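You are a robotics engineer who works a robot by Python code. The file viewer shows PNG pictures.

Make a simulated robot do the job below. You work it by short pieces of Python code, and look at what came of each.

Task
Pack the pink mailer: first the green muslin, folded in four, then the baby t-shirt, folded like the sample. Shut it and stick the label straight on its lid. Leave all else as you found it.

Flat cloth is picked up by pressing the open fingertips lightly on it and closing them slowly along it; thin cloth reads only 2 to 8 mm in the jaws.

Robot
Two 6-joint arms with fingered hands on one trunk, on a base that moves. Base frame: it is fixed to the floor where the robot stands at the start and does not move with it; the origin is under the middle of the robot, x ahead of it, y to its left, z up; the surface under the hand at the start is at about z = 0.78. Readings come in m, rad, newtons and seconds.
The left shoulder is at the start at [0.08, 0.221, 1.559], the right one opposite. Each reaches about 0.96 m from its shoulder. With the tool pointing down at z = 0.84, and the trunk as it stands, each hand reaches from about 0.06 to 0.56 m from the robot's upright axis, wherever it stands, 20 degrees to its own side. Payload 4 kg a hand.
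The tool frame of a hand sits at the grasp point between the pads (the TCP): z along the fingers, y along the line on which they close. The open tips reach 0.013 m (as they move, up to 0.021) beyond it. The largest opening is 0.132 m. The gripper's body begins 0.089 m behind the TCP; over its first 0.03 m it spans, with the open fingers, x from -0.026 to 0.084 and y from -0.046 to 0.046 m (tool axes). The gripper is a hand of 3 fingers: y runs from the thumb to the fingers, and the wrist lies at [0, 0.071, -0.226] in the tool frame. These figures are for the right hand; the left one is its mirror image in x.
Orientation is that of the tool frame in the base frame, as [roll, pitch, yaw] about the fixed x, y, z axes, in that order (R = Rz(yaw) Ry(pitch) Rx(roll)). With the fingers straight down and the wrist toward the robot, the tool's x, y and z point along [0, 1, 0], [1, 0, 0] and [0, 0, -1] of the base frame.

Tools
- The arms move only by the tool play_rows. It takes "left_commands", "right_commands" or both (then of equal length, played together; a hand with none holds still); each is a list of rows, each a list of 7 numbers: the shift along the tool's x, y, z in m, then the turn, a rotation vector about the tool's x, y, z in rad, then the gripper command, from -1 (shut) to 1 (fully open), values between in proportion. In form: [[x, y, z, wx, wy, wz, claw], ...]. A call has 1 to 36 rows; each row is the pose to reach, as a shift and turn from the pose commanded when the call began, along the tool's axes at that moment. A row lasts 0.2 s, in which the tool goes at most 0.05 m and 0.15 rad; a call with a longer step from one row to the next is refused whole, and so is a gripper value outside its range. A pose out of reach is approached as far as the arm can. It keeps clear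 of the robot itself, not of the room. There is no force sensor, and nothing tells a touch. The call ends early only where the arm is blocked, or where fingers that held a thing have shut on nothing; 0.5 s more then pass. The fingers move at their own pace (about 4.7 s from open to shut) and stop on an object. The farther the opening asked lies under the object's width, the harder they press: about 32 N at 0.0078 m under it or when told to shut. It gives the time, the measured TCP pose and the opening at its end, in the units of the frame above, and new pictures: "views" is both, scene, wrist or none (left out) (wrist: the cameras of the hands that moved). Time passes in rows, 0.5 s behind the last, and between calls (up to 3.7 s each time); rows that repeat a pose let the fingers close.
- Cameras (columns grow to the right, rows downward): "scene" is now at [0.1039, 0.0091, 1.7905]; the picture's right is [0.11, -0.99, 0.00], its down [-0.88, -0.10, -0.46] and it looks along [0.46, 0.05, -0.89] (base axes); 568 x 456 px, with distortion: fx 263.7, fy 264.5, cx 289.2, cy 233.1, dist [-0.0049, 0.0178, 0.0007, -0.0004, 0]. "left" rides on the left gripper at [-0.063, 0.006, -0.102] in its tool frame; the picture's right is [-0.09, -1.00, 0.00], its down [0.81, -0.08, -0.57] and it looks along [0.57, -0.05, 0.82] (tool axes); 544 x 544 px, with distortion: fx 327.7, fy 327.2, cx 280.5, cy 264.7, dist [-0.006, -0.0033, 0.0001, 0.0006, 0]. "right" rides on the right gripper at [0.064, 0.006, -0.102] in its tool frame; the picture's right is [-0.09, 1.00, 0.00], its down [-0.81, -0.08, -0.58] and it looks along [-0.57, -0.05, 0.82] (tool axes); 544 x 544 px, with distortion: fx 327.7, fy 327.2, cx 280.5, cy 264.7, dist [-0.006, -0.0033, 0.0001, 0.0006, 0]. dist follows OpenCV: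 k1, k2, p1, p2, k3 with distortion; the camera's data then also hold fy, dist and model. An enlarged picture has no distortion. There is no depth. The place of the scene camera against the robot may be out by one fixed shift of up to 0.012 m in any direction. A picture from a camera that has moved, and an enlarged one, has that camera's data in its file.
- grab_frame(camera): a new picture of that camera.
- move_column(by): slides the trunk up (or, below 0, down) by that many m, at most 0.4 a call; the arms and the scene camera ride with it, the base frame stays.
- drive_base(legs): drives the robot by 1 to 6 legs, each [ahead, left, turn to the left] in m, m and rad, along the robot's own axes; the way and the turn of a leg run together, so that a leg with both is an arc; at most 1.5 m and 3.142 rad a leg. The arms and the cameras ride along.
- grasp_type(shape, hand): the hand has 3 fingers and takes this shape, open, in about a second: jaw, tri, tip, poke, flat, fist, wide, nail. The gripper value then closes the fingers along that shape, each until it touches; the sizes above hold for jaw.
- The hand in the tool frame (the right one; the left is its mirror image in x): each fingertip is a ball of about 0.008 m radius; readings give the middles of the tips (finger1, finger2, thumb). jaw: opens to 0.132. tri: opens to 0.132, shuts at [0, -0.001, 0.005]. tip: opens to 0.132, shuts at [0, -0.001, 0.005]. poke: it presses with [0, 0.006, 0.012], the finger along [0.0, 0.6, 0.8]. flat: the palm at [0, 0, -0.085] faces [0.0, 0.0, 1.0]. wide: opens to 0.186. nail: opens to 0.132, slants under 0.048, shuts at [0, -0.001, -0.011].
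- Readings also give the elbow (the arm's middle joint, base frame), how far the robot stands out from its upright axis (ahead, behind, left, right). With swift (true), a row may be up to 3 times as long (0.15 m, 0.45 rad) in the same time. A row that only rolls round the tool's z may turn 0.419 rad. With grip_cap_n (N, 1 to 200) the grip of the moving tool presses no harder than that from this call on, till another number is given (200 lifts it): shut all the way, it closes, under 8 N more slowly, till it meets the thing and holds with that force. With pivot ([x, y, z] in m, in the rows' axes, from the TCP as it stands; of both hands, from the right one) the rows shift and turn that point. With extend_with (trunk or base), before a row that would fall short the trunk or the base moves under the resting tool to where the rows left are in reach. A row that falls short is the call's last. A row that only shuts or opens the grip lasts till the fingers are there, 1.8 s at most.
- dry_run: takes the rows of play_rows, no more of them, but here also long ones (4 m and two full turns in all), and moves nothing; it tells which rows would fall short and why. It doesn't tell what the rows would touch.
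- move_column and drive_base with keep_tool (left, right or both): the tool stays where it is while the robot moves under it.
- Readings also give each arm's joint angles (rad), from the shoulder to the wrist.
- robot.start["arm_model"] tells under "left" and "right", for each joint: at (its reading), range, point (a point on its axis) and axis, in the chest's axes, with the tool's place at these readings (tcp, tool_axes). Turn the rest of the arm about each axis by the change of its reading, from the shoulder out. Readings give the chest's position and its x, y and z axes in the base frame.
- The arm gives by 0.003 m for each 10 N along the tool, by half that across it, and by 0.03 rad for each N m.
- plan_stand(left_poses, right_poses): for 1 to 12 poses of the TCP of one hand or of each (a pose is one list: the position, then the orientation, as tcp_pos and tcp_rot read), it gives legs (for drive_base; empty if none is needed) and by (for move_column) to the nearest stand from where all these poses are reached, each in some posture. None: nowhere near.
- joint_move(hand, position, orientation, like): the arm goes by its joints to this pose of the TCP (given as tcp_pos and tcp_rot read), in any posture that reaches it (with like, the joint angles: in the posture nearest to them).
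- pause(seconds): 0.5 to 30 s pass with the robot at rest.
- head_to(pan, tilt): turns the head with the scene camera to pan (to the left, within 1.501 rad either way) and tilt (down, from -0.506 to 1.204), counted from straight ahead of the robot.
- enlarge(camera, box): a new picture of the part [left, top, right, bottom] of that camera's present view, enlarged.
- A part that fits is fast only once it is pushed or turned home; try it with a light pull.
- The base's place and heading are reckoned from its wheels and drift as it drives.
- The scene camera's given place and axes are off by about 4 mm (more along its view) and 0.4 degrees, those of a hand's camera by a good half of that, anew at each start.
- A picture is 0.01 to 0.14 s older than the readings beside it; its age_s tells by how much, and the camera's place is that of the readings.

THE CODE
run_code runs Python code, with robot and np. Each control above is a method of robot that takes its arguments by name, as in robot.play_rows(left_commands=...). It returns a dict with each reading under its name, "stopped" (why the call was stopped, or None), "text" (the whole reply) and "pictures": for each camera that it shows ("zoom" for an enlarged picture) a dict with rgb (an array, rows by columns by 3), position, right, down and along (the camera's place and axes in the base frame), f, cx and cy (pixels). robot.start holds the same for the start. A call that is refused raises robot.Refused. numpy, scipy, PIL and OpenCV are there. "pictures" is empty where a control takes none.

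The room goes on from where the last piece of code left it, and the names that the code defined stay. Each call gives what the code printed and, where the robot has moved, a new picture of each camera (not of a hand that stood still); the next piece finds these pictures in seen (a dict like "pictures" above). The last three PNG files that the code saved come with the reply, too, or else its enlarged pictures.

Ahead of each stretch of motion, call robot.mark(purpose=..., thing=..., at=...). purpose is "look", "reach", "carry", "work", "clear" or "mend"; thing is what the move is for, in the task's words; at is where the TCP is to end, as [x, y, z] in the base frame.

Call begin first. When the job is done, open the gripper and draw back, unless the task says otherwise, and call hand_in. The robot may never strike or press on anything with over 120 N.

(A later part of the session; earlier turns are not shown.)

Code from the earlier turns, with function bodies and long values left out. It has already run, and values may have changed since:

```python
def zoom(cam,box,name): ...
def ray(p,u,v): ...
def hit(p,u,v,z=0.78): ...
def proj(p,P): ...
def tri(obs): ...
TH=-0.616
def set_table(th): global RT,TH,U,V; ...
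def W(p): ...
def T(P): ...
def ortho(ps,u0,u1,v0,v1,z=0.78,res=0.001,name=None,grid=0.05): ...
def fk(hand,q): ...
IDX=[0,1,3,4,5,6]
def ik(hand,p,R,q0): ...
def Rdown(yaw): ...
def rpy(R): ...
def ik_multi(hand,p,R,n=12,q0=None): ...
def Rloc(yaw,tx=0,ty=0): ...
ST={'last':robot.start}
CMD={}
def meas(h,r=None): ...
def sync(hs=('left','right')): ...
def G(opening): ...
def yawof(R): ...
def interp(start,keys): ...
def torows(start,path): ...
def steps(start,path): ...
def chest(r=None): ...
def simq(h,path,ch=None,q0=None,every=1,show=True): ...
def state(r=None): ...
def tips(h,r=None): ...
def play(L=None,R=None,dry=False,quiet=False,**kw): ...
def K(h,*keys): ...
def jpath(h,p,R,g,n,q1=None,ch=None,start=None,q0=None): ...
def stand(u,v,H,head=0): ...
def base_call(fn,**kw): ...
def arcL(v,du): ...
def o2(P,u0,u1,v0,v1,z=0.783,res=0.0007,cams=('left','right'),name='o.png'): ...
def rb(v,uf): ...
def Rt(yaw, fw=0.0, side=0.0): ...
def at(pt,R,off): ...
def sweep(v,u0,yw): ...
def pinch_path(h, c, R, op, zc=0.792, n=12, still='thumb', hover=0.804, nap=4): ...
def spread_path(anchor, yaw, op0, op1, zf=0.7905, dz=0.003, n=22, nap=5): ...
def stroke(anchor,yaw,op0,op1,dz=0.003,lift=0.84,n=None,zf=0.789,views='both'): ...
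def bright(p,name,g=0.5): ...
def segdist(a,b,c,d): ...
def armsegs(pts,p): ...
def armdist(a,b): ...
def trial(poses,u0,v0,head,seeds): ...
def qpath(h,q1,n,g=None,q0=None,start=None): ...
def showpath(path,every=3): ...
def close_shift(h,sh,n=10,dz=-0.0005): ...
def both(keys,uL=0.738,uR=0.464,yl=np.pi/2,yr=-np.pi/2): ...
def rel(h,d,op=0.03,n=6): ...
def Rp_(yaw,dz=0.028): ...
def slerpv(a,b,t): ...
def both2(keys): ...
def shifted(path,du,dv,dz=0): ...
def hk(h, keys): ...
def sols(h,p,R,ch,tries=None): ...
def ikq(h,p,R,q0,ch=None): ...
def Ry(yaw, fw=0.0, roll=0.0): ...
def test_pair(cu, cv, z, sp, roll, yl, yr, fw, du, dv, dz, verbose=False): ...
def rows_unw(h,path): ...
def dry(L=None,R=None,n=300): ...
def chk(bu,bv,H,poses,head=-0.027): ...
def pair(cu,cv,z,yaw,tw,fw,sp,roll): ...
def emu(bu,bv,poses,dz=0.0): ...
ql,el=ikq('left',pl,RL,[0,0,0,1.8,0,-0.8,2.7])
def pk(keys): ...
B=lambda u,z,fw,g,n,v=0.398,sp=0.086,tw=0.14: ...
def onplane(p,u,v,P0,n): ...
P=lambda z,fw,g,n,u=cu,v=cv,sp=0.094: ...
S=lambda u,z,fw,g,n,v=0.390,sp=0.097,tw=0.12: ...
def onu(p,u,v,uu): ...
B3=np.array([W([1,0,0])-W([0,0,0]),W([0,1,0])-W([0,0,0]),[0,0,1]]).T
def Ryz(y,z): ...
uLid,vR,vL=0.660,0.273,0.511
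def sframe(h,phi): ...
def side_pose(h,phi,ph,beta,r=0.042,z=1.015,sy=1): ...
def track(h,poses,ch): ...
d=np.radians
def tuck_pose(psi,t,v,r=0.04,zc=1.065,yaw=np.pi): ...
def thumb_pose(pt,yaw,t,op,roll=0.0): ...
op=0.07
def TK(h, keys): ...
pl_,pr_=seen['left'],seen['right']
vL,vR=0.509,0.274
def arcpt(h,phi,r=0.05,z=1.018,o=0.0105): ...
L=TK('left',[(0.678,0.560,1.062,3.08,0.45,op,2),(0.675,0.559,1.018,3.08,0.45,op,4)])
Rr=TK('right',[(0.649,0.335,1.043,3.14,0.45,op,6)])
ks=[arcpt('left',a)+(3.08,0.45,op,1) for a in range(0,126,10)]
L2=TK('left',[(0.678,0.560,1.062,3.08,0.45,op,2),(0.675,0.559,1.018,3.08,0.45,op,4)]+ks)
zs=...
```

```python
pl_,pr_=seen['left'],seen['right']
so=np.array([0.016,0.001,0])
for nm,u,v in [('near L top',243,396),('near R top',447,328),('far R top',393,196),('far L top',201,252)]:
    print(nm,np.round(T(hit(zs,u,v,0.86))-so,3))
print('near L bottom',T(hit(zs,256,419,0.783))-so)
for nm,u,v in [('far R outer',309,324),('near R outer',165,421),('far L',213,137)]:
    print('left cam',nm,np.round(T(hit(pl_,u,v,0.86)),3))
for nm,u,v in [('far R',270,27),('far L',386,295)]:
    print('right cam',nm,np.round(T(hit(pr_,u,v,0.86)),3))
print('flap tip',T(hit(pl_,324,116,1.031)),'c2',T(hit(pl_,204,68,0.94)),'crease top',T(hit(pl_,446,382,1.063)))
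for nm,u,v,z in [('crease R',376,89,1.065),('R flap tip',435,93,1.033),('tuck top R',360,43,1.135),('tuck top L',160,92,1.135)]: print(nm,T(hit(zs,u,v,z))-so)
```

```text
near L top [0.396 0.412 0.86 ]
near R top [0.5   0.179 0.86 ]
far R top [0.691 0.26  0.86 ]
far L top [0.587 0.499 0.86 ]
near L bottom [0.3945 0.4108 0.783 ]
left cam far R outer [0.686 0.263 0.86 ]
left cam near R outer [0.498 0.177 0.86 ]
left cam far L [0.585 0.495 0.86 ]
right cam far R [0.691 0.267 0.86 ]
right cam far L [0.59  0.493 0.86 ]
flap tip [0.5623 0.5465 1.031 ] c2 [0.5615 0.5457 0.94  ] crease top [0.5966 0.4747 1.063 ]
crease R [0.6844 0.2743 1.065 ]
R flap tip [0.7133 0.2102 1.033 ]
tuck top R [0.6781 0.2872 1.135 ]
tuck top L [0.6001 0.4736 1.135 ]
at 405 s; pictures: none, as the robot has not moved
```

```python
BX={'H':np.array([0.6385,0.3795,0.861]),'g':0.412}
def bax():
    g=BX['g']; return np.array([np.cos(g),np.sin(g),0]),np.array([-np.sin(g),np.cos(g),0]),np.array([0,0,1.])
def sframe(h,phi):
    ef,el,up=bax(); sg=1 if h=='left' else -1
    return -np.sin(phi)*ef+sg*np.cos(phi)*el, -np.cos(phi)*ef-sg*np.sin(phi)*el
def crease(h,z):
    ef,el,up=bax(); p=BX['H']+(0.1175 if h=='left' else -0.1175)*el; p[2]=z; return p
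def fork(h,phi,ph,beta=0.8,r=0.036,z=1.012,n=0.0):
    es,en=sframe(h,d(phi)); es2,en2=sframe(h,d(ph)); sy=-1 if h=='left' else 1
    R=Ryz(sy*en2,-np.cos(beta)*np.array([0,0,1.])-np.sin(beta)*es2)
    return W(crease(h,z)+r*es+n*en)-R[:,2]*0.003,R
b=T(np.array(list(ST['last']['robot x, y, heading'][:2])+[0])); hd=ST['last']['robot x, y, heading'][2]-TH
for H in (1.448,1.56):
  for bv in (b[1],0.24):
    ch=stand(b[0],bv,H,hd)
    for beta in (0.8,1.0):
        out=[]
        for h,q in (('left',[0.4,0,0,1.8,1.2,-1.7,1.0]),('right',[-0.4,0.3,0,1.5,-0.2,-1,-2.2])):
            ps=[fork(h,0,40,beta,r=0.09,z=1.06),fork(h,0,40,beta),fork(h,60,100,beta),fork(h,120,100,beta,r=0.042)]
            s=''
            for p,R in ps:
                q,e=ikq(h,p,R,q,ch); s+=' %s%s'%(np.round(q[IDX][[1,3,4,5]],2),'' if e<0.002 else '!')
            print(H,round(bv,2),beta,h,s)
```

```text
1.448 0.19 0.8 left  [ 0.15  1.16 -2.01  0.76]! [ 0.16  1.1  -2.01  0.7 ]! [-0.22  0.44 -1.05  1.65] [-0.2   0.32 -1.01  1.78]
1.448 0.19 0.8 right  [ 0.47  0.27 -0.97 -2.43] [ 0.41  0.19 -0.84 -2.34] [ 0.37 -0.94 -1.47 -0.96] [ 0.38 -0.97 -1.53 -0.91]
1.448 0.19 1.0 left  [ 0.13  1.28 -2.01  0.6 ]! [ 0.13  1.21 -1.98  0.51] [-0.32  0.43 -0.77  1.5 ] [-0.29  0.25 -0.73  1.7 ]
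1.448 0.19 1.0 right  [ 0.41  0.5  -0.82 -2.49] [ 0.36  0.44 -0.67 -2.43] [ 0.28 -1.06 -1.34 -0.75] [ 0.3  -1.09 -1.41 -0.7 ]
1.448 0.24 0.8 left  [ 0.11  1.16 -2.01  0.82]! [ 0.12  1.1  -1.98  0.76] [-0.23  0.29 -1.    1.81] [-0.2   0.16 -0.97  1.95]
1.448 0.24 0.8 right  [ 0.45  0.35 -1.   -2.52] [ 0.38  0.28 -0.87 -2.45] [ 0.3  -0.91 -1.44 -1.03] [ 0.31 -0.94 -1.5  -0.98]
1.448 0.24 1.0 left  [ 0.09  1.28 -2.01  0.65]! [ 0.06  1.21 -1.9   0.56] [-0.32  0.21 -0.71  1.74] [-0.28  0.02 -0.71  1.95]
1.448 0.24 1.0 right  [ 0.41  0.59 -0.86 -2.58] [ 0.34  0.54 -0.72 -2.55] [ 0.21 -1.03 -1.29 -0.81] [ 0.22 -1.06 -1.36 -0.77]
1.56 0.19 0.8 left  [ 0.16  1.02 -2.01  0.45]! [ 0.15  0.99 -1.89  0.4 ] [-0.26  0.57 -0.76  1.44] [-0.24  0.42 -0.7   1.62]
1.56 0.19 0.8 right  [ 0.43  0.36 -0.67 -2.56] [ 0.41  0.29 -0.52 -2.47] [ 0.37 -1.   -1.29 -0.69] [ 0.38 -1.   -1.35 -0.64]
1.56 0.19 1.0 left  [ 0.16  1.13 -2.01  0.27] [ 0.13  1.11 -1.84  0.2 ] [-0.32  0.67 -0.49  1.21] [-0.29  0.42 -0.42  1.5 ]
1.56 0.19 1.0 right  [ 0.41  0.73 -0.55 -2.78] [ 0.39  0.78 -0.38 -2.83] [ 0.48  1.7   1.23 -3.  ]! [ 0.54  1.75  1.32 -3.  ]!
1.56 0.24 0.8 left  [ 0.11  1.03 -2.    0.52] [ 0.09  1.   -1.82  0.47] [-0.27  0.39 -0.68  1.66] [-0.24  0.22 -0.65  1.87]
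1.56 0.24 0.8 right  [ 0.42  0.46 -0.72 -2.68] [ 0.38  0.41 -0.56 -2.61] [ 0.29 -0.97 -1.25 -0.76] [ 0.29 -0.99 -1.31 -0.71]
1.56 0.24 1.0 left  [ 0.07  1.15 -1.94  0.32] [ 0.05  1.12 -1.77  0.25] [-0.32  0.35 -0.4   1.57] [-0.28  0.03 -0.38  1.93]
1.56 0.24 1.0 right  [ 0.4   0.82 -0.62 -2.89] [ 0.37  0.88 -0.46 -2.95] [ 0.32  1.64  1.12 -3.  ]! [ 0.34  1.69  1.22 -3.  ]!
at 405 s; pictures: none, as the robot has not moved
```

```python
from scipy.spatial import cKDTree
from matplotlib.path import Path as MPath
def hand_spheres(h,p,R,op):
    S_=[]
    for nm,x,sg,e in (('th',0,-1,0.009),('f1',0.012,1,0.008),('f2',-0.012,1,0.008)):
        ch_=[(op/2+e,0.004,0.008),(op*0.42+0.021,-0.018,0.0095),(0.035+op*0.28,-0.044,0.012),(0.028,-0.09,0.013)]
        for i in range(3):
            for t in ((0,0.5) if i<2 else (0,0.33,0.66,1)):
                y_,z_,r_=np.array(ch_[i])*(1-t)+np.array(ch_[i+1])*t
                S_.append((nm+str(i),x,sg*y_,z_,r_))
    S_+=[('body',0,0.0,-0.115,0.04),('body',0,0.005,-0.14,0.042),('body',0,0.03,-0.18,0.042),('wrist',0,0.071,-0.226,0.055),('cam',0.064,0.006,-0.108,0.021),('cam',0.045,0.006,-0.125,0.012),('brk',-0.05,0,-0.12,0.016)]
    m=-1 if h=='left' else 1
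    c=np.array([T(p+R@np.array([m*s[1],s[2],s[3]])) for s in S_])
    return [s[0] for s in S_],c,np.array([s[4] for s in S_])
FLAP=np.array([(0,0.003),(0.039,0.029),(0.068,0.080),(0.068,0.171),(0,0.195)])
def box_cloud(th=0,phL=0,phR=0,psi=0,res=0.004):
    ef,el,up=bax(); H=BX['H']; th,phL,phR,psi=map(d,(th,phL,phR,psi))
    eh=np.cos(th)*up-np.sin(th)*ef; ew=-np.cos(th)*ef-np.sin(th)*up
    g=lambda a,b:np.linspace(a,b,max(2,int(abs(b-a)/res)+1))
    out={}
    out['lid']=np.array([H+a*eh+s*el for a in g(0,0.203) for s in g(-0.1175,0.1175)])
    et=np.cos(psi)*eh+np.sin(psi)*ew
    out['tuck']=np.array([H+0.203*eh+a*et+s*el for a in g(0,0.07) for s in g(-0.113,0.113)])
    pts=np.array([(s,a) for s in g(0,0.068) for a in g(0,0.195)]); pts=pts[MPath(FLAP).contains_points(pts,radius=0.002)|MPath(FLAP).contains_points(pts,radius=-0.002)]
    for nm,sg,ph in (('flapL',1,phL),('flapR',-1,phR)):
        es=sg*np.cos(ph)*el+np.sin(ph)*ew
        out[nm]=H+sg*0.1175*el+pts[:,:1]*es+pts[:,1:]*eh
    zs_=g(0,-0.075)
    out['walls']=np.array([H-a*ef+s*el+z*up for a in g(0,0.206) for s in (-0.127,-0.12,0.12,0.127) for z in zs_]+[H-a*ef+s*el+z*up for a in (0,0.206) for s in g(-0.127,0.127) for z in zs_])
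    return {k:cKDTree(v) for k,v in out.items()}
def clear(h,path,cl,every=1,thr=0.012):
    for i,(p,R,g) in enumerate(path):
        if i%every and i!=len(path)-1: continue
        nm,c,rr=hand_spheres(h,p,R,(g+1)/2*0.132); s=''
        cc=cl(i) if callable(cl) else cl
        for k,t in cc.items():
            dd=t.query(c)[0]-rr-0.0015; j=int(np.argmin(dd))
            if dd[j]<thr: s+=' %s:%s %.3f'%(k,nm[j],dd[j])
        if s: print(h[0],i,s)
cl0=box_cloud()
clear('left',[CMD['left']],cl0); clear('right',[CMD['right']],cl0)
ef,el,up=bax()
print('retreat')
L=K('left',(CMD['left'][0]+B3@(0.008*ef+0.035*el+0.015*up),None,None,4)); Rr=K('right',(CMD['right'][0]+B3@(-0.025*ef),None,None,4))
clear('left',L,cl0); clear('right',Rr,cl0)
for h,P_ in (('left',L),('right',Rr)):
    clear(h,[(P_[-1][0]+[0,0,z],P_[-1][1],P_[-1][2]) for z in (0.03,0.06,0.09,0.12)],cl0)
print('fork')
for h in ('left','right'):
    for opn,n in ((0.035,0.0),(0.017,0.0),(0.013,0.0)):
        print(opn,end=' '); clear(h,[fork(h,0,40,0.85,n=n)+(G(opn),)],cl0,thr=0.02)
    for a,b_,r_,o_ in ((60,100,0.036,0.015),(90,100,0.04,0.015),(120,100,0.042,0.015)):
        print(a,end=' '); clear(h,[fork(h,a,b_,0.85,r=r_)+(G(o_),)],box_cloud(0,a,a),thr=0.02)
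```

```text
Traceback (most recent call last):
  File "code178", line 2, in <module>
    from matplotlib.path import Path as MPath
ModuleNotFoundError: No module named 'matplotlib'
at 405 s; pictures: none, as the robot has not moved
```

```python
def hand_spheres(h,p,R,op):
    S_=[]
    for nm,x,sg,e in (('th',0,-1,0.009),('fa',0.012,1,0.008),('fb',-0.012,1,0.008)):
        ch_=[(op/2+e,0.004,0.008),(op*0.42+0.021,-0.018,0.0095),(0.035+op*0.28,-0.044,0.012),(0.028,-0.09,0.013)]
        for i in range(3):
            for t in ((0,0.5) if i<2 else (0,0.33,0.66,1)):
                y_,z_,r_=np.array(ch_[i])*(1-t)+np.array(ch_[i+1])*t
                S_.append((nm+str(i),x,sg*y_,z_,r_))
    S_+=[('body',0,0.0,-0.125,0.04),('body',0,0.005,-0.145,0.042),('body',0,0.03,-0.18,0.042),('wrist',0,0.071,-0.226,0.055),('cam',0.064,0.006,-0.108,0.021),('cam',0.045,0.006,-0.125,0.012),('brk',-0.05,0,-0.12,0.016)]
    m=-1 if h=='left' else 1
    c=np.array([T(p+R@np.array([m*s[1],s[2],s[3]])) for s in S_])
    return [s[0] for s in S_],c,np.array([s[4] for s in S_])
def box_cloud(th=0,phL=0,phR=0,psi=0,res=0.003):
    ef,el,up=bax(); H=BX['H']; th,phL,phR,psi=map(d,(th,phL,phR,psi))
    eh=np.cos(th)*up-np.sin(th)*ef; ew=-np.cos(th)*ef-np.sin(th)*up
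    g=lambda a,b:np.linspace(a,b,max(2,int(abs(b-a)/res)+1))
    def grid(o,e1,a,e2,b):
        A_,B_=np.meshgrid(a,b); return o+A_.reshape(-1,1)*e1+B_.reshape(-1,1)*e2
    out={}
    out['lid']=grid(H,eh,g(0,0.203),el,g(-0.1175,0.1175))
    et=np.cos(psi)*eh+np.sin(psi)*ew
    out['tuck']=grid(H+0.203*eh,et,g(0,0.07),el,g(-0.113,0.113))
    pts=np.array([(s,a) for s in g(0,0.068) for a in g(np.interp(s,[0,0.039,0.068],[0.003,0.029,0.08]),np.interp(s,[0,0.068],[0.195,0.171]))])
    for nm,sg,ph in (('flapL',1,phL),('flapR',-1,phR)):
        es=sg*np.cos(ph)*el+np.sin(ph)*ew
        out[nm]=H+sg*0.1175*el+pts[:,:1]*es+pts[:,1:]*eh
    zs_=g(0,-0.075)
    out['walls']=np.vstack([grid(H+s*el,-ef,g(0,0.206),up,zs_) for s in (-0.126,-0.121,0.121,0.126)]+[grid(H-a*ef,el,g(-0.127,0.127),up,zs_) for a in (0,0.206)])
    return {k:cKDTree(v) for k,v in out.items()}
def clear(h,path,cl,every=1,thr=0.012):
    for i,(p,R,g) in enumerate(path):
        if i%every and i!=len(path)-1: continue
        nm,c,rr=hand_spheres(h,p,R,(g+1)/2*0.132); s=''
        cc=cl(i) if callable(cl) else cl
        for k,t in cc.items():
            dd=t.query(c)[0]-rr-0.0015; j=int(np.argmin(dd))
            if dd[j]<thr: s+=' %s:%s %.3f'%(k,nm[j],dd[j])
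        if s: print(h[0],i,s)
cl0=box_cloud()
clear('left',[CMD['left']],cl0); clear('right',[CMD['right']],cl0)
ef,el,up=bax()
print('retreat')
L=K('left',(CMD['left'][0]+B3@(0.008*ef+0.035*el+0.015*up),None,None,4)); Rr=K('right',(CMD['right'][0]+B3@(-0.025*ef),None,None,4))
clear('left',L,cl0); clear('right',Rr,cl0)
for h,P_ in (('left',L),('right',Rr)):
    clear(h,[(P_[-1][0]+[0,0,z],P_[-1][1],P_[-1][2]) for z in (0.03,0.06,0.09,0.12)],cl0)
print('fork')
for h in ('left','right'):
    for opn,n in ((0.035,0.0),(0.017,0.0),(0.013,0.0)):
        print(opn,end=' '); clear(h,[fork(h,0,40,0.85,n=n)+(G(opn),)],cl0,thr=0.02)
    for a,b_,r_,o_ in ((60,100,0.036,0.015),(90,100,0.04,0.015),(120,100,0.042,0.015)):
        print(a,end=' '); clear(h,[fork(h,a,b_,0.85,r=r_)+(G(o_),)],box_cloud(0,a,a),thr=0.02)
```

```text
l 0  lid:th2 -0.003 tuck:th2 -0.001 flapL:th1 0.001
r 0  lid:th0 -0.000 tuck:th1 0.001
retreat
l 0  lid:th2 0.005 tuck:th2 0.007 flapL:th1 0.004
l 1  flapL:th1 0.009
r 0  lid:th0 0.006 tuck:th1 0.008
fork
0.035 l 0  lid:th0 0.018 flapL:fb0 0.003
0.017 l 0  lid:th0 0.018 flapL:fb1 -0.003
0.013 l 0  lid:th0 0.018 flapL:fb1 -0.005
60 l 0  lid:th0 0.018 flapL:fb1 -0.004
90 l 0  flapL:fb0 0.005
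120 l 0  flapL:fa0 0.002
0.035 r 0  lid:fb0 0.010 flapR:fb0 0.005
0.017 r 0  lid:fb0 0.011 flapR:fb0 -0.002
0.013 r 0  lid:fb0 0.011 flapR:fb0 -0.004
60 r 0  lid:fb0 0.011 flapR:fb0 -0.003
90 r 0  lid:fb0 0.019 flapR:fb0 0.004
120 r 0  lid:fb0 0.016 flapR:fa0 0.003
at 405 s; pictures: none, as the robot has not moved
```

```python
robot.mark(purpose='mend',thing="pink mailer's side flaps",at=list(L[-1][0]+[0,0,0.115]))
if dry(L,Rr):
    r=play(L,Rr,quiet=True)
    r=base_call(robot.move_column,by=0.115)
    sync()
def sides(h,pose,op,cl):
    nm,c,rr=hand_spheres(h,*pose,op); t=cl['flapL' if h=='left' else 'flapR']; dd=t.query(c)[0]-rr-0.0015
    return {k:round(float(min(x for x,n_ in zip(dd,nm) if n_.startswith(k))),4) for k in ('th','fa','fb')}
for h in ('left','right'):
    for n in (-0.002,0,0.002): print(h,n,sides(h,fork(h,0,40,0.85,n=n),0.018,cl0))
Pz={c:robot.grab_frame(camera=c)['pictures'][c] for c in ('left','right')}
zs=zoom('scene',[165,145,325,305],'zs.png')
```

```text
dry ok
t 408.3 stopped None base [0.1219, 0.1512, -0.663] chestz 1.5633
left T [0.5627 0.5307 1.1327] err [0. 0. 0.] rerr 0.000 yaw 3.08 z [ 0.43 -0.03 -0.9 ] open 0.0701 q [ 0.46 -0.1   2.14  0.51 -1.    2.64]
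right T [0.5842 0.325  1.1439] err [0. 0. 0.] rerr 0.000 yaw 3.14 z [ 0.44  0.   -0.9 ] open 0.0698 q [-0.86  0.33  1.64 -0.82 -1.13 -2.31]
left -0.002 {'th': 0.0018, 'fa': 0.0079, 'fb': -0.0012}
left 0 {'th': 0.0038, 'fa': 0.0059, 'fb': -0.003}
left 0.002 {'th': 0.0058, 'fa': 0.0039, 'fb': -0.0047}
right -0.002 {'th': 0.0028, 'fa': 0.0061, 'fb': -0.0039}
right 0 {'th': 0.0008, 'fa': 0.0081, 'fb': -0.0019}
right 0.002 {'th': -0.0011, 'fa': 0.0101, 'fb': 0.0}
at 408 s; pictures: scene, right, left, zs.png
```

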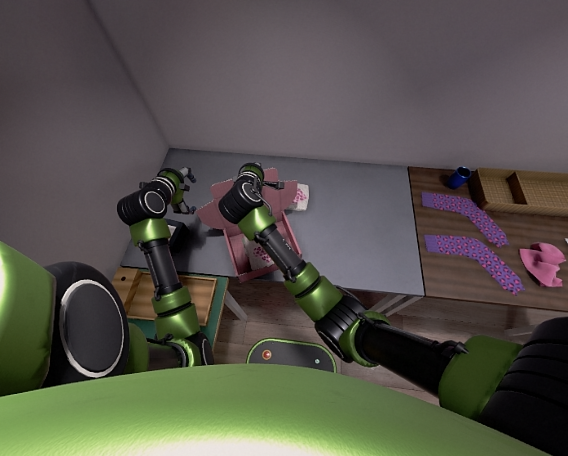

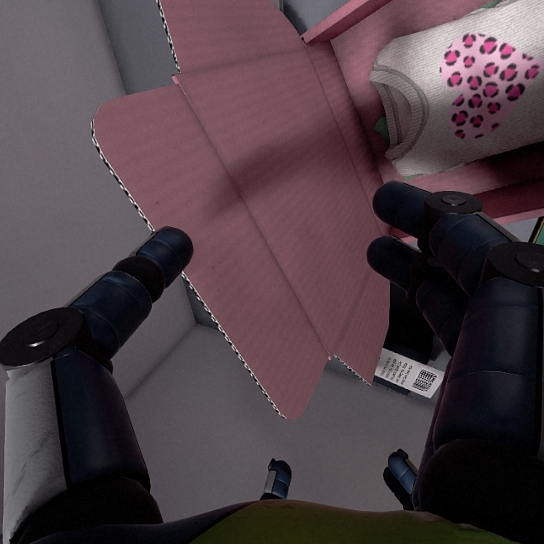

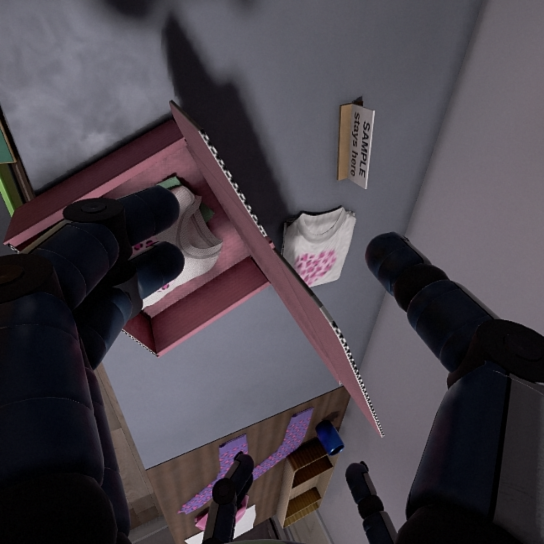

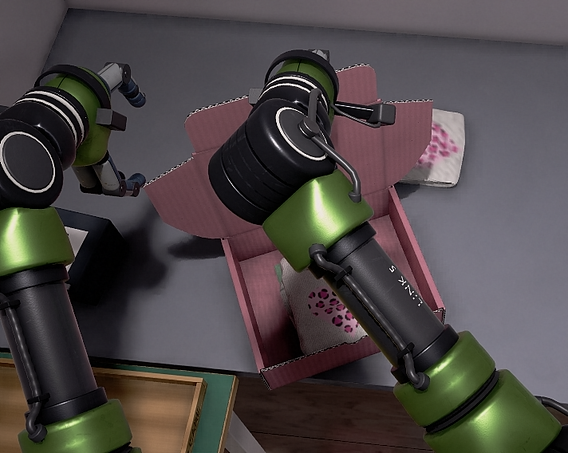

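```python
pl_,pr_=seen['left'],seen['right']
M_={}
for nm,a_,b_ in [('L flap tip',(200,131),(372,385)),('L crease top',(273,244),(330,356)),('R crease top',(340,385),(174,76)),('R hinge',(273,286),(303,38))]:
    P_,e=tri([(pl_,*a_),(pr_,*b_)]); M_[nm]=T(P_); q_=T(P_)-BX['H']; print(nm,np.round(T(P_),4),np.round(e,4),'box frame',np.round([q_@ef,q_@el,q_[2]],4))
for nm,p,u,v,z in [('far R outer',pl_,273,286,0.861),('near R outer',pl_,158,356,0.861),('near L outer',pl_,4,243,0.861),('R flap root top',pr_,180,72,1.056)]:
    q_=T(hit(p,u,v,z))-BX['H']; print(nm,np.round([q_@ef,q_@el],4))
```

```text
L flap tip [0.5612 0.5472 1.0331] [0.0018 0.0018] box frame [-0.0036  0.1846  0.1721]
L crease top [0.593  0.4829 1.0636] [0.0016 0.0016] box frame [-0.0003  0.1129  0.2026]
R crease top [0.6807 0.2751 1.0666] [0.0035 0.0035] box frame [-0.0031 -0.1125  0.2056]
R hinge [0.6856 0.2668 0.8721] [0.0008 0.0008] box frame [-0.002  -0.1221  0.0111]
far R outer [-0.002  -0.1333]
near R outer [-0.2078 -0.1263]
near L outer [-0.2122  0.1285]
R flap root top [ 0.0048 -0.1167]
at 408 s; pictures: none, as the robot has not moved
```

```python
BX['H']=BX['H']-0.001*ef
cl0=box_cloud(); beta=0.85
def hov(h,ph,dist):
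    p,R=fork(h,0,ph,beta,n=-0.002 if h=='left' else 0.001); es,en=sframe(h,0)
    return p+B3@((es*0.75+up*0.66)*dist),R
paths={}
for h,q0 in (('left',[0.4,0,0,1.8,1.1,-1.8,0.5]),('right',[-0.4,0.3,0,1.5,0.2,-0.7,-2.4])):
    p,R=hov(h,47,0.06); q,e=ikq(h,p,R,q0); print(h,np.round(q[IDX],2),e)
    P1=qpath(h,q,18,G(0.04))
    P2=interp(P1[-1],[hov(h,42,0.03)+(G(0.038),3),hov(h,40,0.0)+(G(0.034),4),hov(h,40,0.0)+(G(0.019),3)])
    paths[h]=P1+P2
    print(steps(CMD[h],paths[h])); showpath(paths[h],4); clear(h,paths[h],cl0,thr=0.01)
dry(paths['left'],paths['right'])
```

```text
left [ 0.76  0.1   1.61  1.05 -1.91  0.47] 2.341922749534383e-09
(np.float64(0.01624359546257451), 0.12050853037145574)
3 [0.548 0.562 1.087] z [ 0.32  0.09 -0.94] yaw 2.68
7 [0.545 0.582 1.058] z [ 0.35  0.14 -0.93] yaw 2.27
11 [0.551 0.585 1.042] z [ 0.48  0.08 -0.88] yaw 1.84
15 [0.558 0.573 1.044] z [ 0.64 -0.12 -0.76] yaw 1.43
19 [0.564 0.549 1.04 ] z [ 0.69 -0.29 -0.66] yaw 1.17
23 [0.574 0.527 1.019] z [ 0.68 -0.33 -0.66] yaw 1.12
27 [0.576 0.522 1.014] z [ 0.67 -0.33 -0.66] yaw 1.11
l 9  flapL:th0 0.008
l 10  flapL:th0 0.004
l 11  flapL:th0 0.000
l 12  flapL:th0 -0.001
l 13  flapL:th0 -0.001
l 14  flapL:th0 0.000
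l 15  flapL:th0 0.003
l 16  flapL:th0 0.008
l 18  flapL:th0 0.009
l 19  flapL:th0 0.008
l 20  flapL:th0 0.009
l 21  flapL:th0 0.009
l 22  flapL:fb0 0.008
l 23  flapL:fb0 0.006
l 24  flapL:fb0 0.005
l 25  flapL:fb0 0.003
l 26  flapL:fb1 0.001
l 27  flapL:fb1 -0.001
right [-0.24  0.36  1.26  0.21 -0.59 -2.33] 8.310069869945127e-14
(np.float64(0.015261375595639485), 0.06754767174595407)
3 [0.615 0.309 1.104] z [ 0.33  0.14 -0.93] yaw 3.10
7 [0.642 0.287 1.075] z [ 0.25  0.3  -0.92] yaw 3.03
11 [0.67  0.259 1.058] z [ 0.22  0.48 -0.85] yaw 2.93
15 [0.7   0.22  1.053] z [ 0.26  0.63 -0.73] yaw 2.80
19 [0.709 0.208 1.04 ] z [ 0.26  0.71 -0.66] yaw 2.79
23 [0.7   0.231 1.019] z [ 0.22  0.72 -0.66] yaw 2.85
27 [0.697 0.236 1.014] z [ 0.21  0.72 -0.66] yaw 2.86
r 2  tuck:th0 0.008
r 3  tuck:th0 0.004
r 4  tuck:th0 -0.000
r 5  tuck:th0 -0.003
r 6  tuck:th0 -0.007
r 7  lid:th0 0.006 tuck:th0 -0.009
r 8  lid:th0 0.000 tuck:th0 -0.006 flapR:th0 0.009
r 9  lid:th0 -0.002 tuck:th0 0.000 flapR:th0 0.004
r 10  lid:th0 0.006 flapR:th0 0.004
r 11  flapR:th0 0.006
r 12  flapR:th0 0.008
r 19  flapR:fb0 0.006
r 20  flapR:fb0 0.006
r 21  flapR:fb0 0.006
r 22  flapR:fb0 0.006
r 23  flapR:fb0 0.005
r 24  flapR:th1 0.005
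r 25  flapR:fb0 0.003
r 26  flapR:fb0 0.001
r 27  flapR:fb0 -0.001
dry ok
at 408 s; pictures: scene
```

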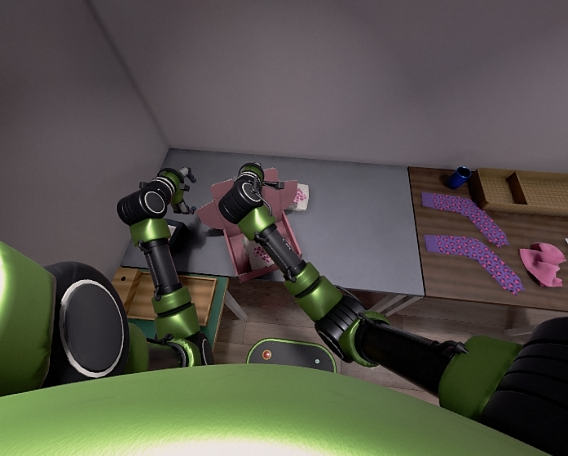

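```python
def arch(P_,vec,pw=1.0):
    n=len(P_); return [(p+B3@np.array(vec)*np.sin(np.pi*((i+1)/n)**pw),R,g) for i,(p,R,g) in enumerate(P_)]
paths={}
for h,q0,vec in (('left',[0.4,0,0,1.8,1.1,-1.8,0.5],[0,0.005,0.035]),('right',[-0.4,0.3,0,1.5,0.2,-0.7,-2.4],[-0.012,-0.04,0.035])):
    p,R=hov(h,47,0.06); q,e=ikq(h,p,R,q0)
    P1=arch(qpath(h,q,17,G(0.04)),vec)
    P2=interp(P1[-1],[hov(h,42,0.03)+(G(0.038),3),hov(h,40,0.0)+(G(0.032),4)])
    paths[h]=P1+P2
    print(steps(CMD[h],paths[h])); clear(h,paths[h][:19],cl0,thr=0.012)
if dry(paths['left'],paths['right']):
    robot.mark(purpose='reach',thing="pink mailer's side flaps",at=list(paths['left'][-1][0]))
    r=play(paths['left'],paths['right'],views='both')
    zs=zoom('scene',[165,145,325,305],'zs.png')
```

```text
(np.float64(0.013211730334263228), 0.12754160434752634)
l 15  flapL:th0 0.012
l 17  flapL:th0 0.009
l 18  flapL:th0 0.008
(np.float64(0.013848680141876603), 0.07147454015800322)
r 17  flapR:fb0 0.010
r 18  flapR:fb0 0.006
dry ok
t 413.6 stopped None base [0.1219, 0.1512, -0.663] chestz 1.5633
left T [0.5754 0.5215 1.0153] err [-0.0006 -0.0001  0.0013] rerr 0.003 yaw 1.11 z [ 0.67 -0.33 -0.66] open 0.031 q [ 0.66  0.12  1.47  1.02 -1.88  0.35]
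right T [0.698  0.2361 1.015 ] err [0.0005 0.0002 0.001 ] rerr 0.004 yaw 2.85 z [ 0.21  0.72 -0.66] open 0.0319 q [-0.29  0.38  1.12  0.38 -0.49 -2.52]
at 414 s; pictures: scene, right, left, zs.png
```

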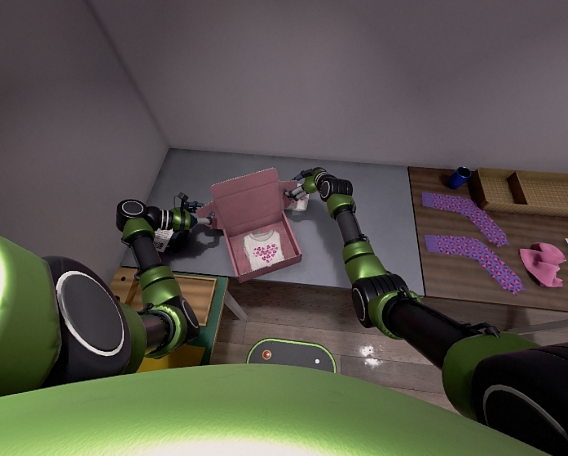

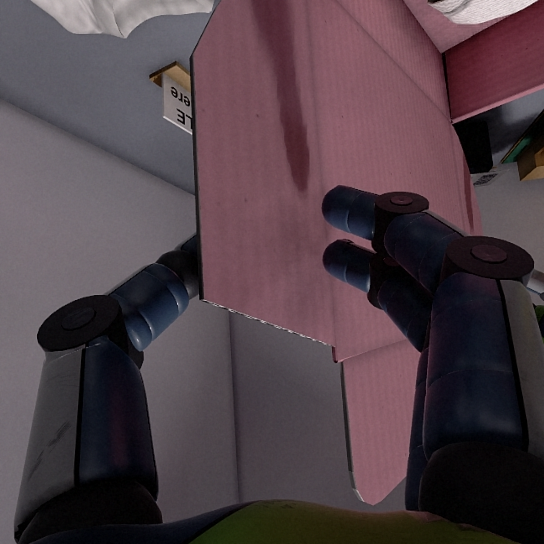

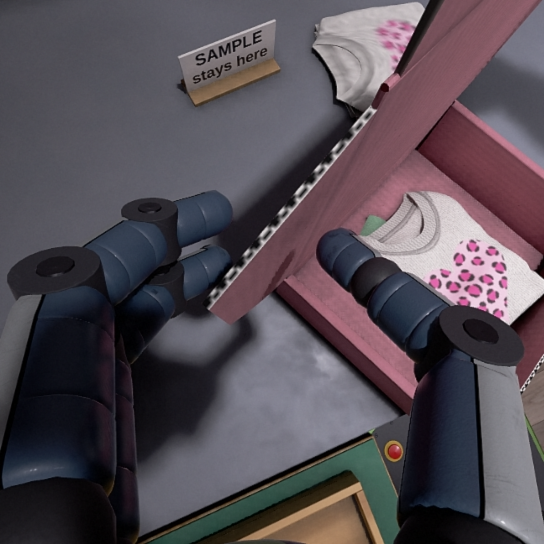

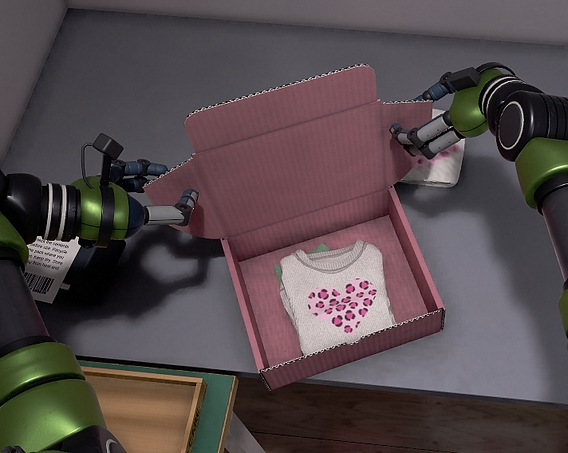

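```python
def FK(keys):  # (phi,ph,r,op,n)
    out=[]
    for h in ('left','right'):
        out.append(K(h,*[fork(h,k[0],k[1],beta,r=k[2],n=-0.002 if h=='left' else 0.001)+(G(k[3]),k[4]) for k in keys]))
    return out
L,Rr=FK([(0,40,0.036,0.018,3)]+[(a,a+41,0.036,0.018,1) for a in range(5,50,5)])
if dry(L,Rr):
    robot.mark(purpose='work',thing="pink mailer's side flaps",at=list(L[-1][0]))
    r=play(L,Rr,views='both'); print(tips('left'),tips('right'))
    zs=zoom('scene',[165,145,325,305],'zs.png')
```

```text
dry ok
t 417.4 stopped None base [0.1219, 0.1512, -0.663] chestz 1.5633
left T [0.5559 0.5003 1.0152] err [ 0.0003 -0.0007  0.0012] rerr 0.006 yaw 1.91 z [ 0.71  0.25 -0.66] open 0.0177 q [ 0.4  -0.26  1.86  0.9  -0.99  0.96]
right T [0.6688 0.2368 1.0147] err [ 0.0002 -0.0004  0.0007] rerr 0.004 yaw 2.05 z [ 0.67  0.35 -0.66] open 0.018 q [-0.6   0.25  1.3  -0.95 -1.   -0.86]
[[0.5614 0.5211 1.0207]
 [0.5456 0.5159 1.0021]
 [0.566  0.4829 1.0112]] [[0.6569 0.2498 1.0022]
 [0.672  0.2555 1.0206]
 [0.6801 0.2227 1.0112]]
at 417 s; pictures: scene, right, left, zs.png
```

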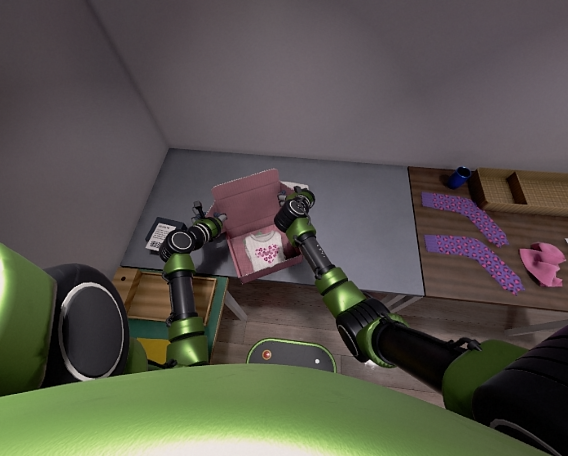

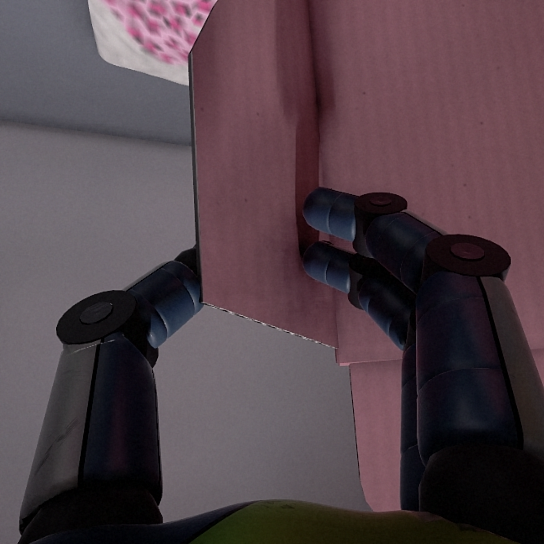

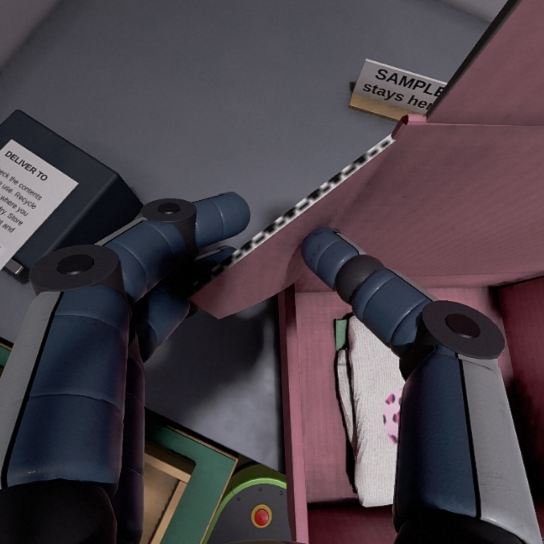

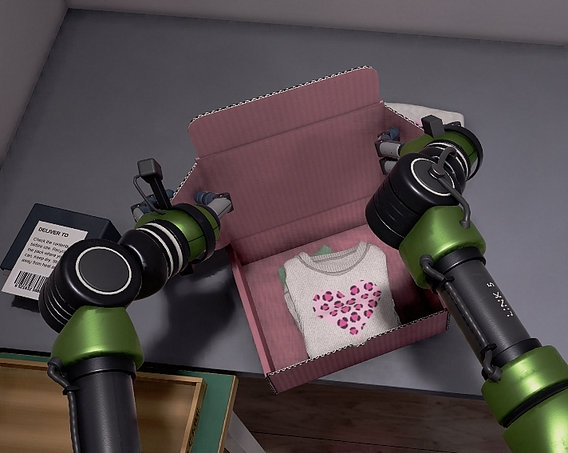

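```python
ks=[(a,a+41,0.036,0.018,1) for a in (50,55,60,65)]+[(a,106,0.036+(a-65)/65*0.010,0.018,1) for a in (73,81,89,97,105,113,121,130)]
L,Rr=FK(ks)
cl=lambda i:box_cloud(0,ks[i][0]-4,ks[i][0]-4)
clear('left',L,cl,every=3,thr=0.01); clear('right',Rr,cl,every=3,thr=0.01)
simq('left',L,every=6); simq('right',Rr,every=6)
if dry(L,Rr):
    r=play(L,Rr,views='both'); print(tips('left'),tips('right'))
    zs=zoom('scene',[165,145,325,305],'zs.png')
```

```text
l 0  flapL:fb0 -0.005
l 3  flapL:fb0 -0.005
l 6  flapL:fb0 0.003
l 9  flapL:fa0 0.006
l 11  flapL:fa0 0.002
r 0  flapR:th1 -0.005
r 3  flapR:th1 -0.005
r 6  flapR:th0 0.004
r 9  flapR:th0 0.004
r 11  flapR:th0 0.003
l 5 [ 0.09 -0.29  1.88  0.3  -0.58  1.73] err 0.0000 elb [0.03 0.41 1.19] wr [0.38 0.42 1.16]
l 11 [-0.02 -0.25  1.85  0.12 -0.56  1.94] err 0.0000 elb [0.05 0.42 1.19] wr [0.39 0.39 1.16]
r 5 [-0.75  0.37  1.12 -1.05 -1.39 -0.53] err 0.0000 elb [0.21 0.08 1.23] wr [0.47 0.3  1.16]
r 11 [-0.81  0.42  1.04 -1.05 -1.43 -0.47] err 0.0000 elb [0.22 0.1  1.24] wr [0.46 0.33 1.16]
left hand would fall short: row 11 (row 11: the arm would meet the other arm; short by 0.004 m and 0.0 rad; another posture of the arm reaches the last pose; with extend_with the robot looks for a place from which the rows are in reach)
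at 417 s; pictures: scene
```

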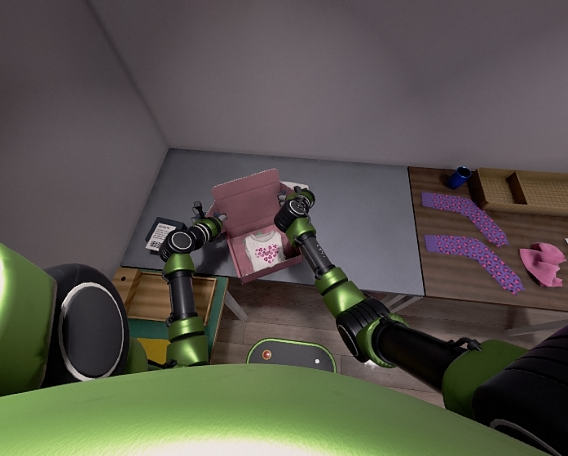

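```python
ks=[(a,a+40,0.036,0.018,1) for a in (50,55,60)]+[(a,100-(a-60)/70*4,0.036+(a-60)/70*0.010,0.018 if a<100 else 0.021,1) for a in (66,73,81,89,97,105,113,121,130)]
L,Rr=FK(ks)
cl=lambda i:box_cloud(0,ks[i][0]-4,ks[i][0]-4)
clear('left',L,cl,every=3,thr=0.01); clear('right',Rr,cl,every=3,thr=0.01)
if dry(L,Rr):
    r=play(L,Rr,views='both'); print(tips('left'),tips('right'))
    zs=zoom('scene',[165,145,325,305],'zs.png')
```

```text
l 0  flapL:fb0 -0.005
l 3  flapL:fb0 -0.002
l 6  flapL:fb0 0.005
l 9  flapL:fa0 0.006
l 11  flapL:fa0 0.001
r 0  flapR:th1 -0.005
r 3  flapR:th1 -0.001
r 6  flapR:th0 0.004
r 9  flapR:th0 0.005
r 11  flapR:th0 0.003
dry ok
t 420.4 stopped None base [0.1219, 0.1512, -0.663] chestz 1.5633
left T [0.5664 0.4446 1.0153] err [ 0.0001 -0.0007  0.0013] rerr 0.002 yaw 2.09 z [ 0.65  0.37 -0.66] open 0.0208 q [ 0.08 -0.27  1.88  0.52 -0.66  1.48]
right T [0.6389 0.285  1.015 ] err [0.0002 0.0003 0.001 ] rerr 0.003 yaw 1.88 z [ 0.72  0.23 -0.66] open 0.0201 q [-0.77  0.33  1.19 -1.03 -1.28 -0.63]
[[0.5682 0.4659 1.0208]
 [0.5551 0.455  1.004 ]
 [0.5789 0.4283 1.0127]] [[0.6293 0.3007 1.0026]
 [0.6445 0.3059 1.0207]
 [0.6464 0.2701 1.0135]]
at 421 s; pictures: scene, right, left, zs.png
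```

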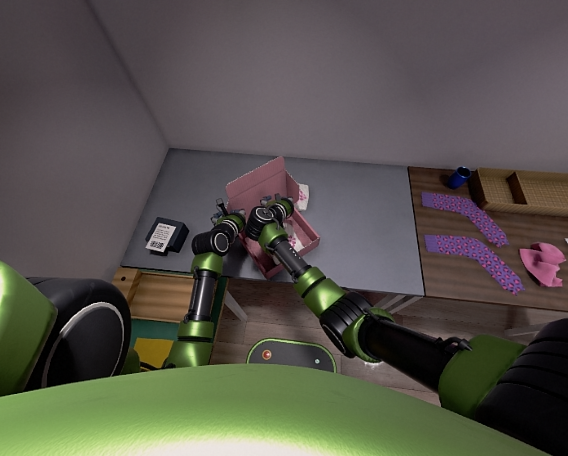

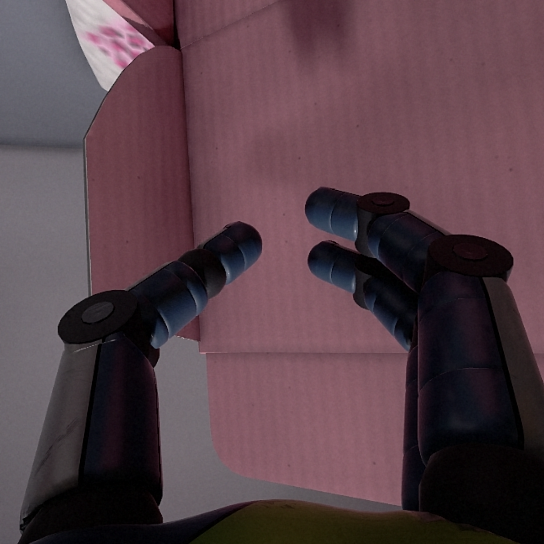

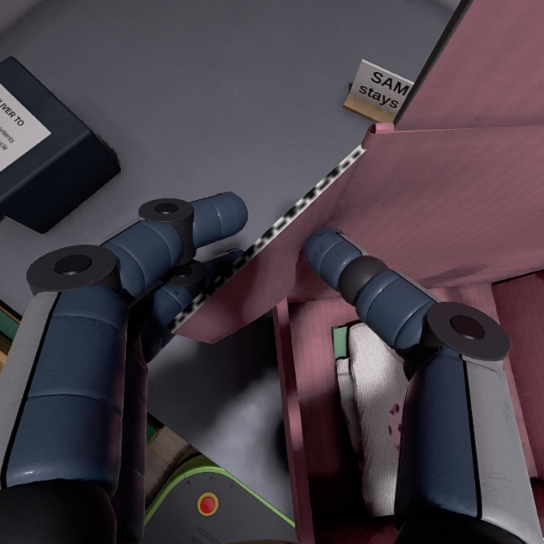

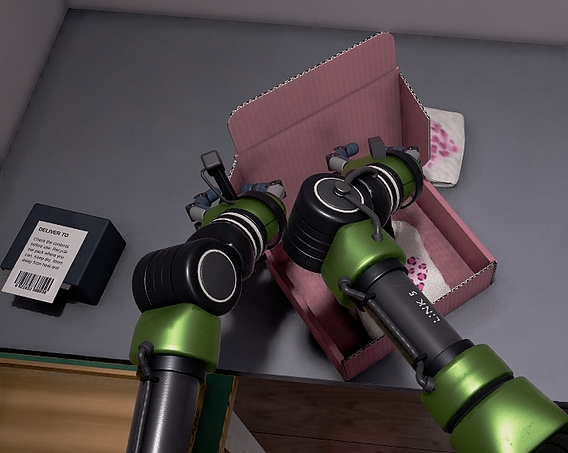

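```python
pl_,pr_=seen['left'],seen['right']
z3=zoom('scene',[255,150,335,260],'z3.png')
so=np.array([0.016,0.001,0])
for nm,u,v in [('near L top',341,361),('near R top',497,268),('far R top',424,179),('far L top',262,258)]:
    print(nm,np.round(T(hit(zs,u,v,0.86))-so,3))
for nm,u,v,z in [('crease R',398,68,1.065),('R flap tip',431,119,1.033),('crease L',237,151,1.065)]: print(nm,T(hit(zs,u,v,z))-so)
for nm,a_,b_ in [('x',None,None)]: pass
print('left cam: far L',T(hit(pl_,280,302,0.861)),'wall',T(hit(pl_,300,500,0.861)),'flap tip',T(hit(pl_,173,332,1.032)),'crease top',T(hit(pl_,372,130,1.064)),'hinge',T(hit(pl_,420,278,0.861)))
print('right cam: flap c2',T(hit(pr_,84,138,0.941)),'hinge R',T(hit(pr_,181,48,0.863)))
bright(pr_,'rb.png',0.6)
z4=zoom('right',[20,0,240,220],'z4.png'); bright(z4,'z4.png',0.6)
```

```text
near L top [0.417 0.309 0.86 ]
near R top [0.566 0.107 0.86 ]
far R top [0.706 0.217 0.86 ]
far L top [0.559 0.436 0.86 ]
crease R [0.7363 0.2553 1.065 ]
R flap tip [0.6841 0.2101 1.033 ]
crease L [0.5974 0.4357 1.065 ]
left cam: far L [0.5699 0.435  0.861 ] wall [0.4568 0.3442 0.861 ] flap tip [0.5217 0.4545 1.032 ] crease top [0.5877 0.4371 1.064 ] hinge [0.6542 0.3452 0.861 ]
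right cam: flap c2 [0.7099 0.1994 0.941 ] hinge R [0.732  0.2507 0.863 ]
at 421 s; pictures: z3.png, rb.png, z4.png
```

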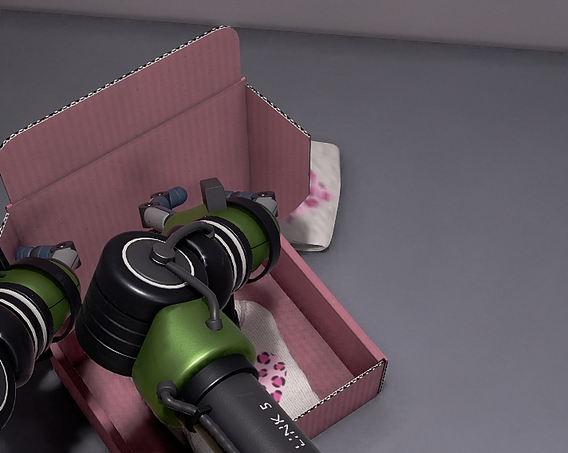

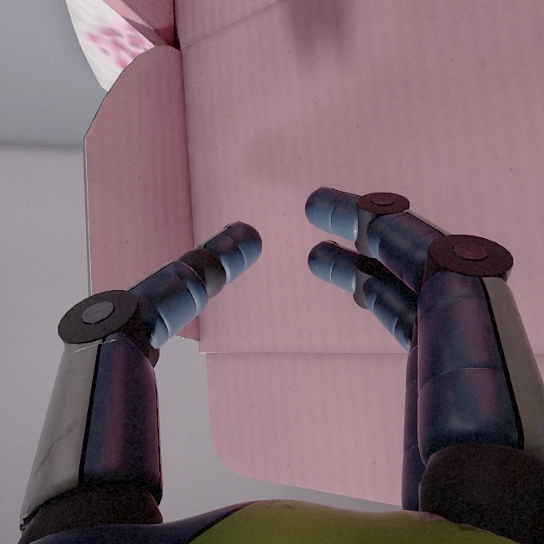

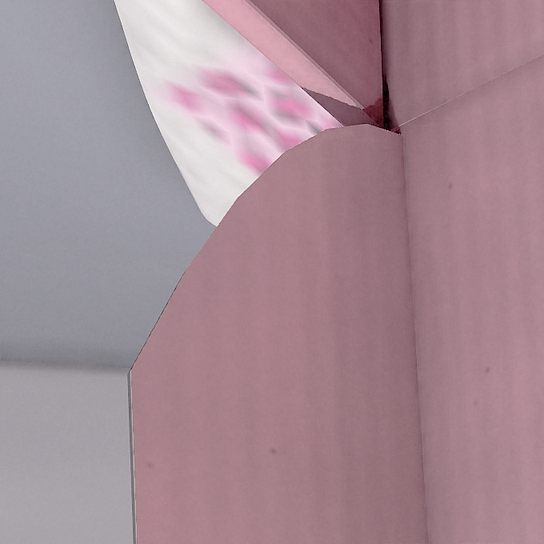

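```python
sync()
BX={'H':np.array([0.654,0.342,0.861]),'g':0.675}
ef,el,up=bax()
cl1=box_cloud(-3,39,72,0)
clear('left',[CMD['left']],cl1); clear('right',[CMD['right']],cl1,thr=0.04)
def wallgrip(w=0.13,z=0.838,t=0.3,s=-0.1235):
    ef,el,up=bax(); p=BX['H']+s*el-w*ef; p[2]=z
    return W(p),Ryz(el,-np.cos(t)*up+np.sin(t)*ef)
pg,Rg=wallgrip()
p0,R0,_=CMD['right']
Rr=K('right',(p0+B3@(-0.055*ef-0.005*el-0.01*up),wallgrip(t=0.7)[1],G(0.028),4),(pg+B3@(0.10*up-0.018*ef+0.012*el),wallgrip(t=0.42)[1],G(0.036),5),(pg+B3@(0.048*up-0.012*ef),Rg,G(0.036),4))
clear('right',Rr,cl1,thr=0.02); simq('right',Rr,every=4)
if dry(None,Rr):
    robot.mark(purpose='mend',thing='pink mailer (hold by its right wall)',at=list(pg))
    r=play(None,Rr,views='both')
    zs=zoom('scene',[165,145,325,305],'zs.png')
```

```text
l 0  lid:th0 0.003 flapL:fb1 -0.006
r 0  lid:fb0 0.029
r 12  walls:fa0 0.020
r 3 [-0.64  0.14  1.49 -0.77 -1.03 -1.19] err 0.0000 elb [0.16 0.02 1.2 ] wr [0.44 0.21 1.18]
r 7 [-0.51  0.18  1.35 -0.69 -1.04 -1.4 ] err 0.0000 elb [0.18 0.02 1.2 ] wr [0.48 0.17 1.15]
r 11 [-0.47  0.3   1.07 -0.73 -1.01 -1.41] err 0.0000 elb [0.22 0.03 1.22] wr [0.52 0.17 1.11]
r 12 [-0.47  0.35  0.97 -0.74 -0.99 -1.39] err 0.0000 elb [0.23 0.04 1.22] wr [0.52 0.17 1.1 ]
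dry ok
t 424.4 stopped None base [0.1219, 0.1512, -0.663] chestz 1.5633
left T [0.5663 0.4448 1.0153] err [-0.0002  0.0002  0.    ] rerr 0.003 yaw 2.08 z [ 0.65  0.37 -0.66] open 0.0214 q [ 0.09 -0.27  1.88  0.52 -0.66  1.47]
right T [0.6207 0.1573 0.8857] err [ 0.0004  0.0005 -0.0003] rerr 0.007 yaw 2.25 z [ 0.24  0.19 -0.95] open 0.0353 q [-0.47  0.33  1.   -0.74 -0.99 -1.4 ]
at 424 s; pictures: scene, right, zs.png
```

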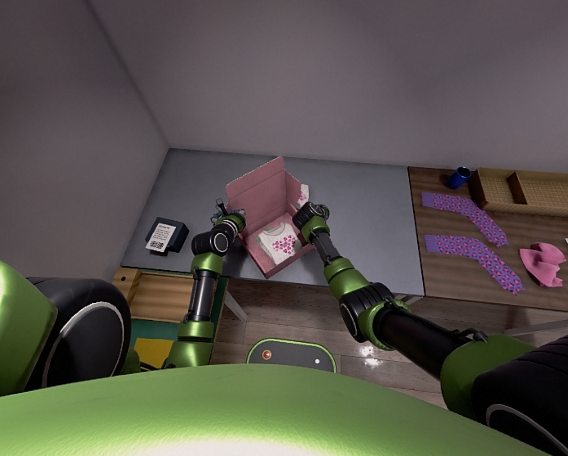

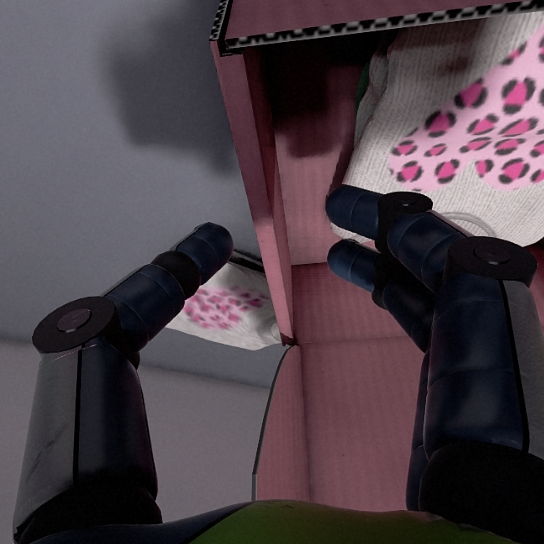

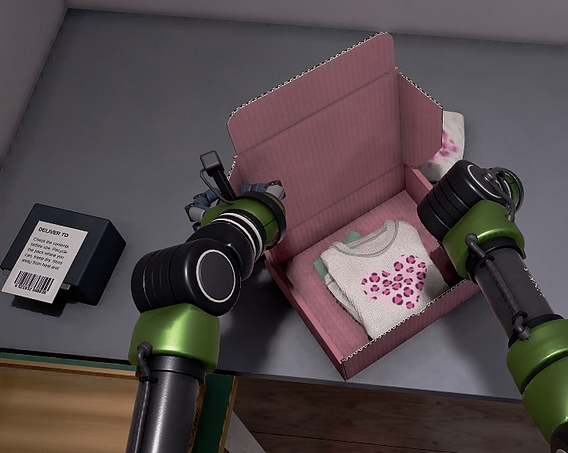

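```python
pr_=seen['right']
def bf(P_):
    q_=np.array(P_)-BX['H']; ef,el,up=bax(); return np.round([q_@ef,q_@el,q_[2]],4)
for nm,u,v in [('outer near',215,57),('inner near',243,53),('outer mid',250,215),('inner mid',269,215),('outer far',281,338),('inner far',292,336),('front wall',400,23),('front wall',530,4),('hinge',302,345),('hinge',390,337)]:
    print(nm,bf(T(hit(pr_,u,v,0.861))))
print('flap c2',bf(T(hit(pr_,252,476,0.941))))
print('scene tip',bf(T(hit(zs,443,109,1.033))-so),'crease',bf(T(hit(zs,398,68,1.065))-so))
```

```text
outer near [-0.196  -0.1361  0.    ]
inner near [-0.1963 -0.1281  0.    ]
outer mid [-0.1342 -0.1362  0.    ]
inner mid [-0.1333 -0.1281  0.    ]
outer far [-0.0086 -0.1337  0.    ]
inner far [-0.0108 -0.1254  0.    ]
front wall [-0.1993 -0.0854  0.    ]
front wall [-0.2006 -0.0523  0.    ]
hinge [ 0.0064 -0.1187  0.    ]
hinge [ 0.0019 -0.0528  0.    ]
flap c2 [ 0.0571 -0.1637  0.08  ]
scene tip [-0.055  -0.1437  0.172 ] crease [ 0.01   -0.1193  0.204 ]
at 424 s; pictures: none, as the robot has not moved
```

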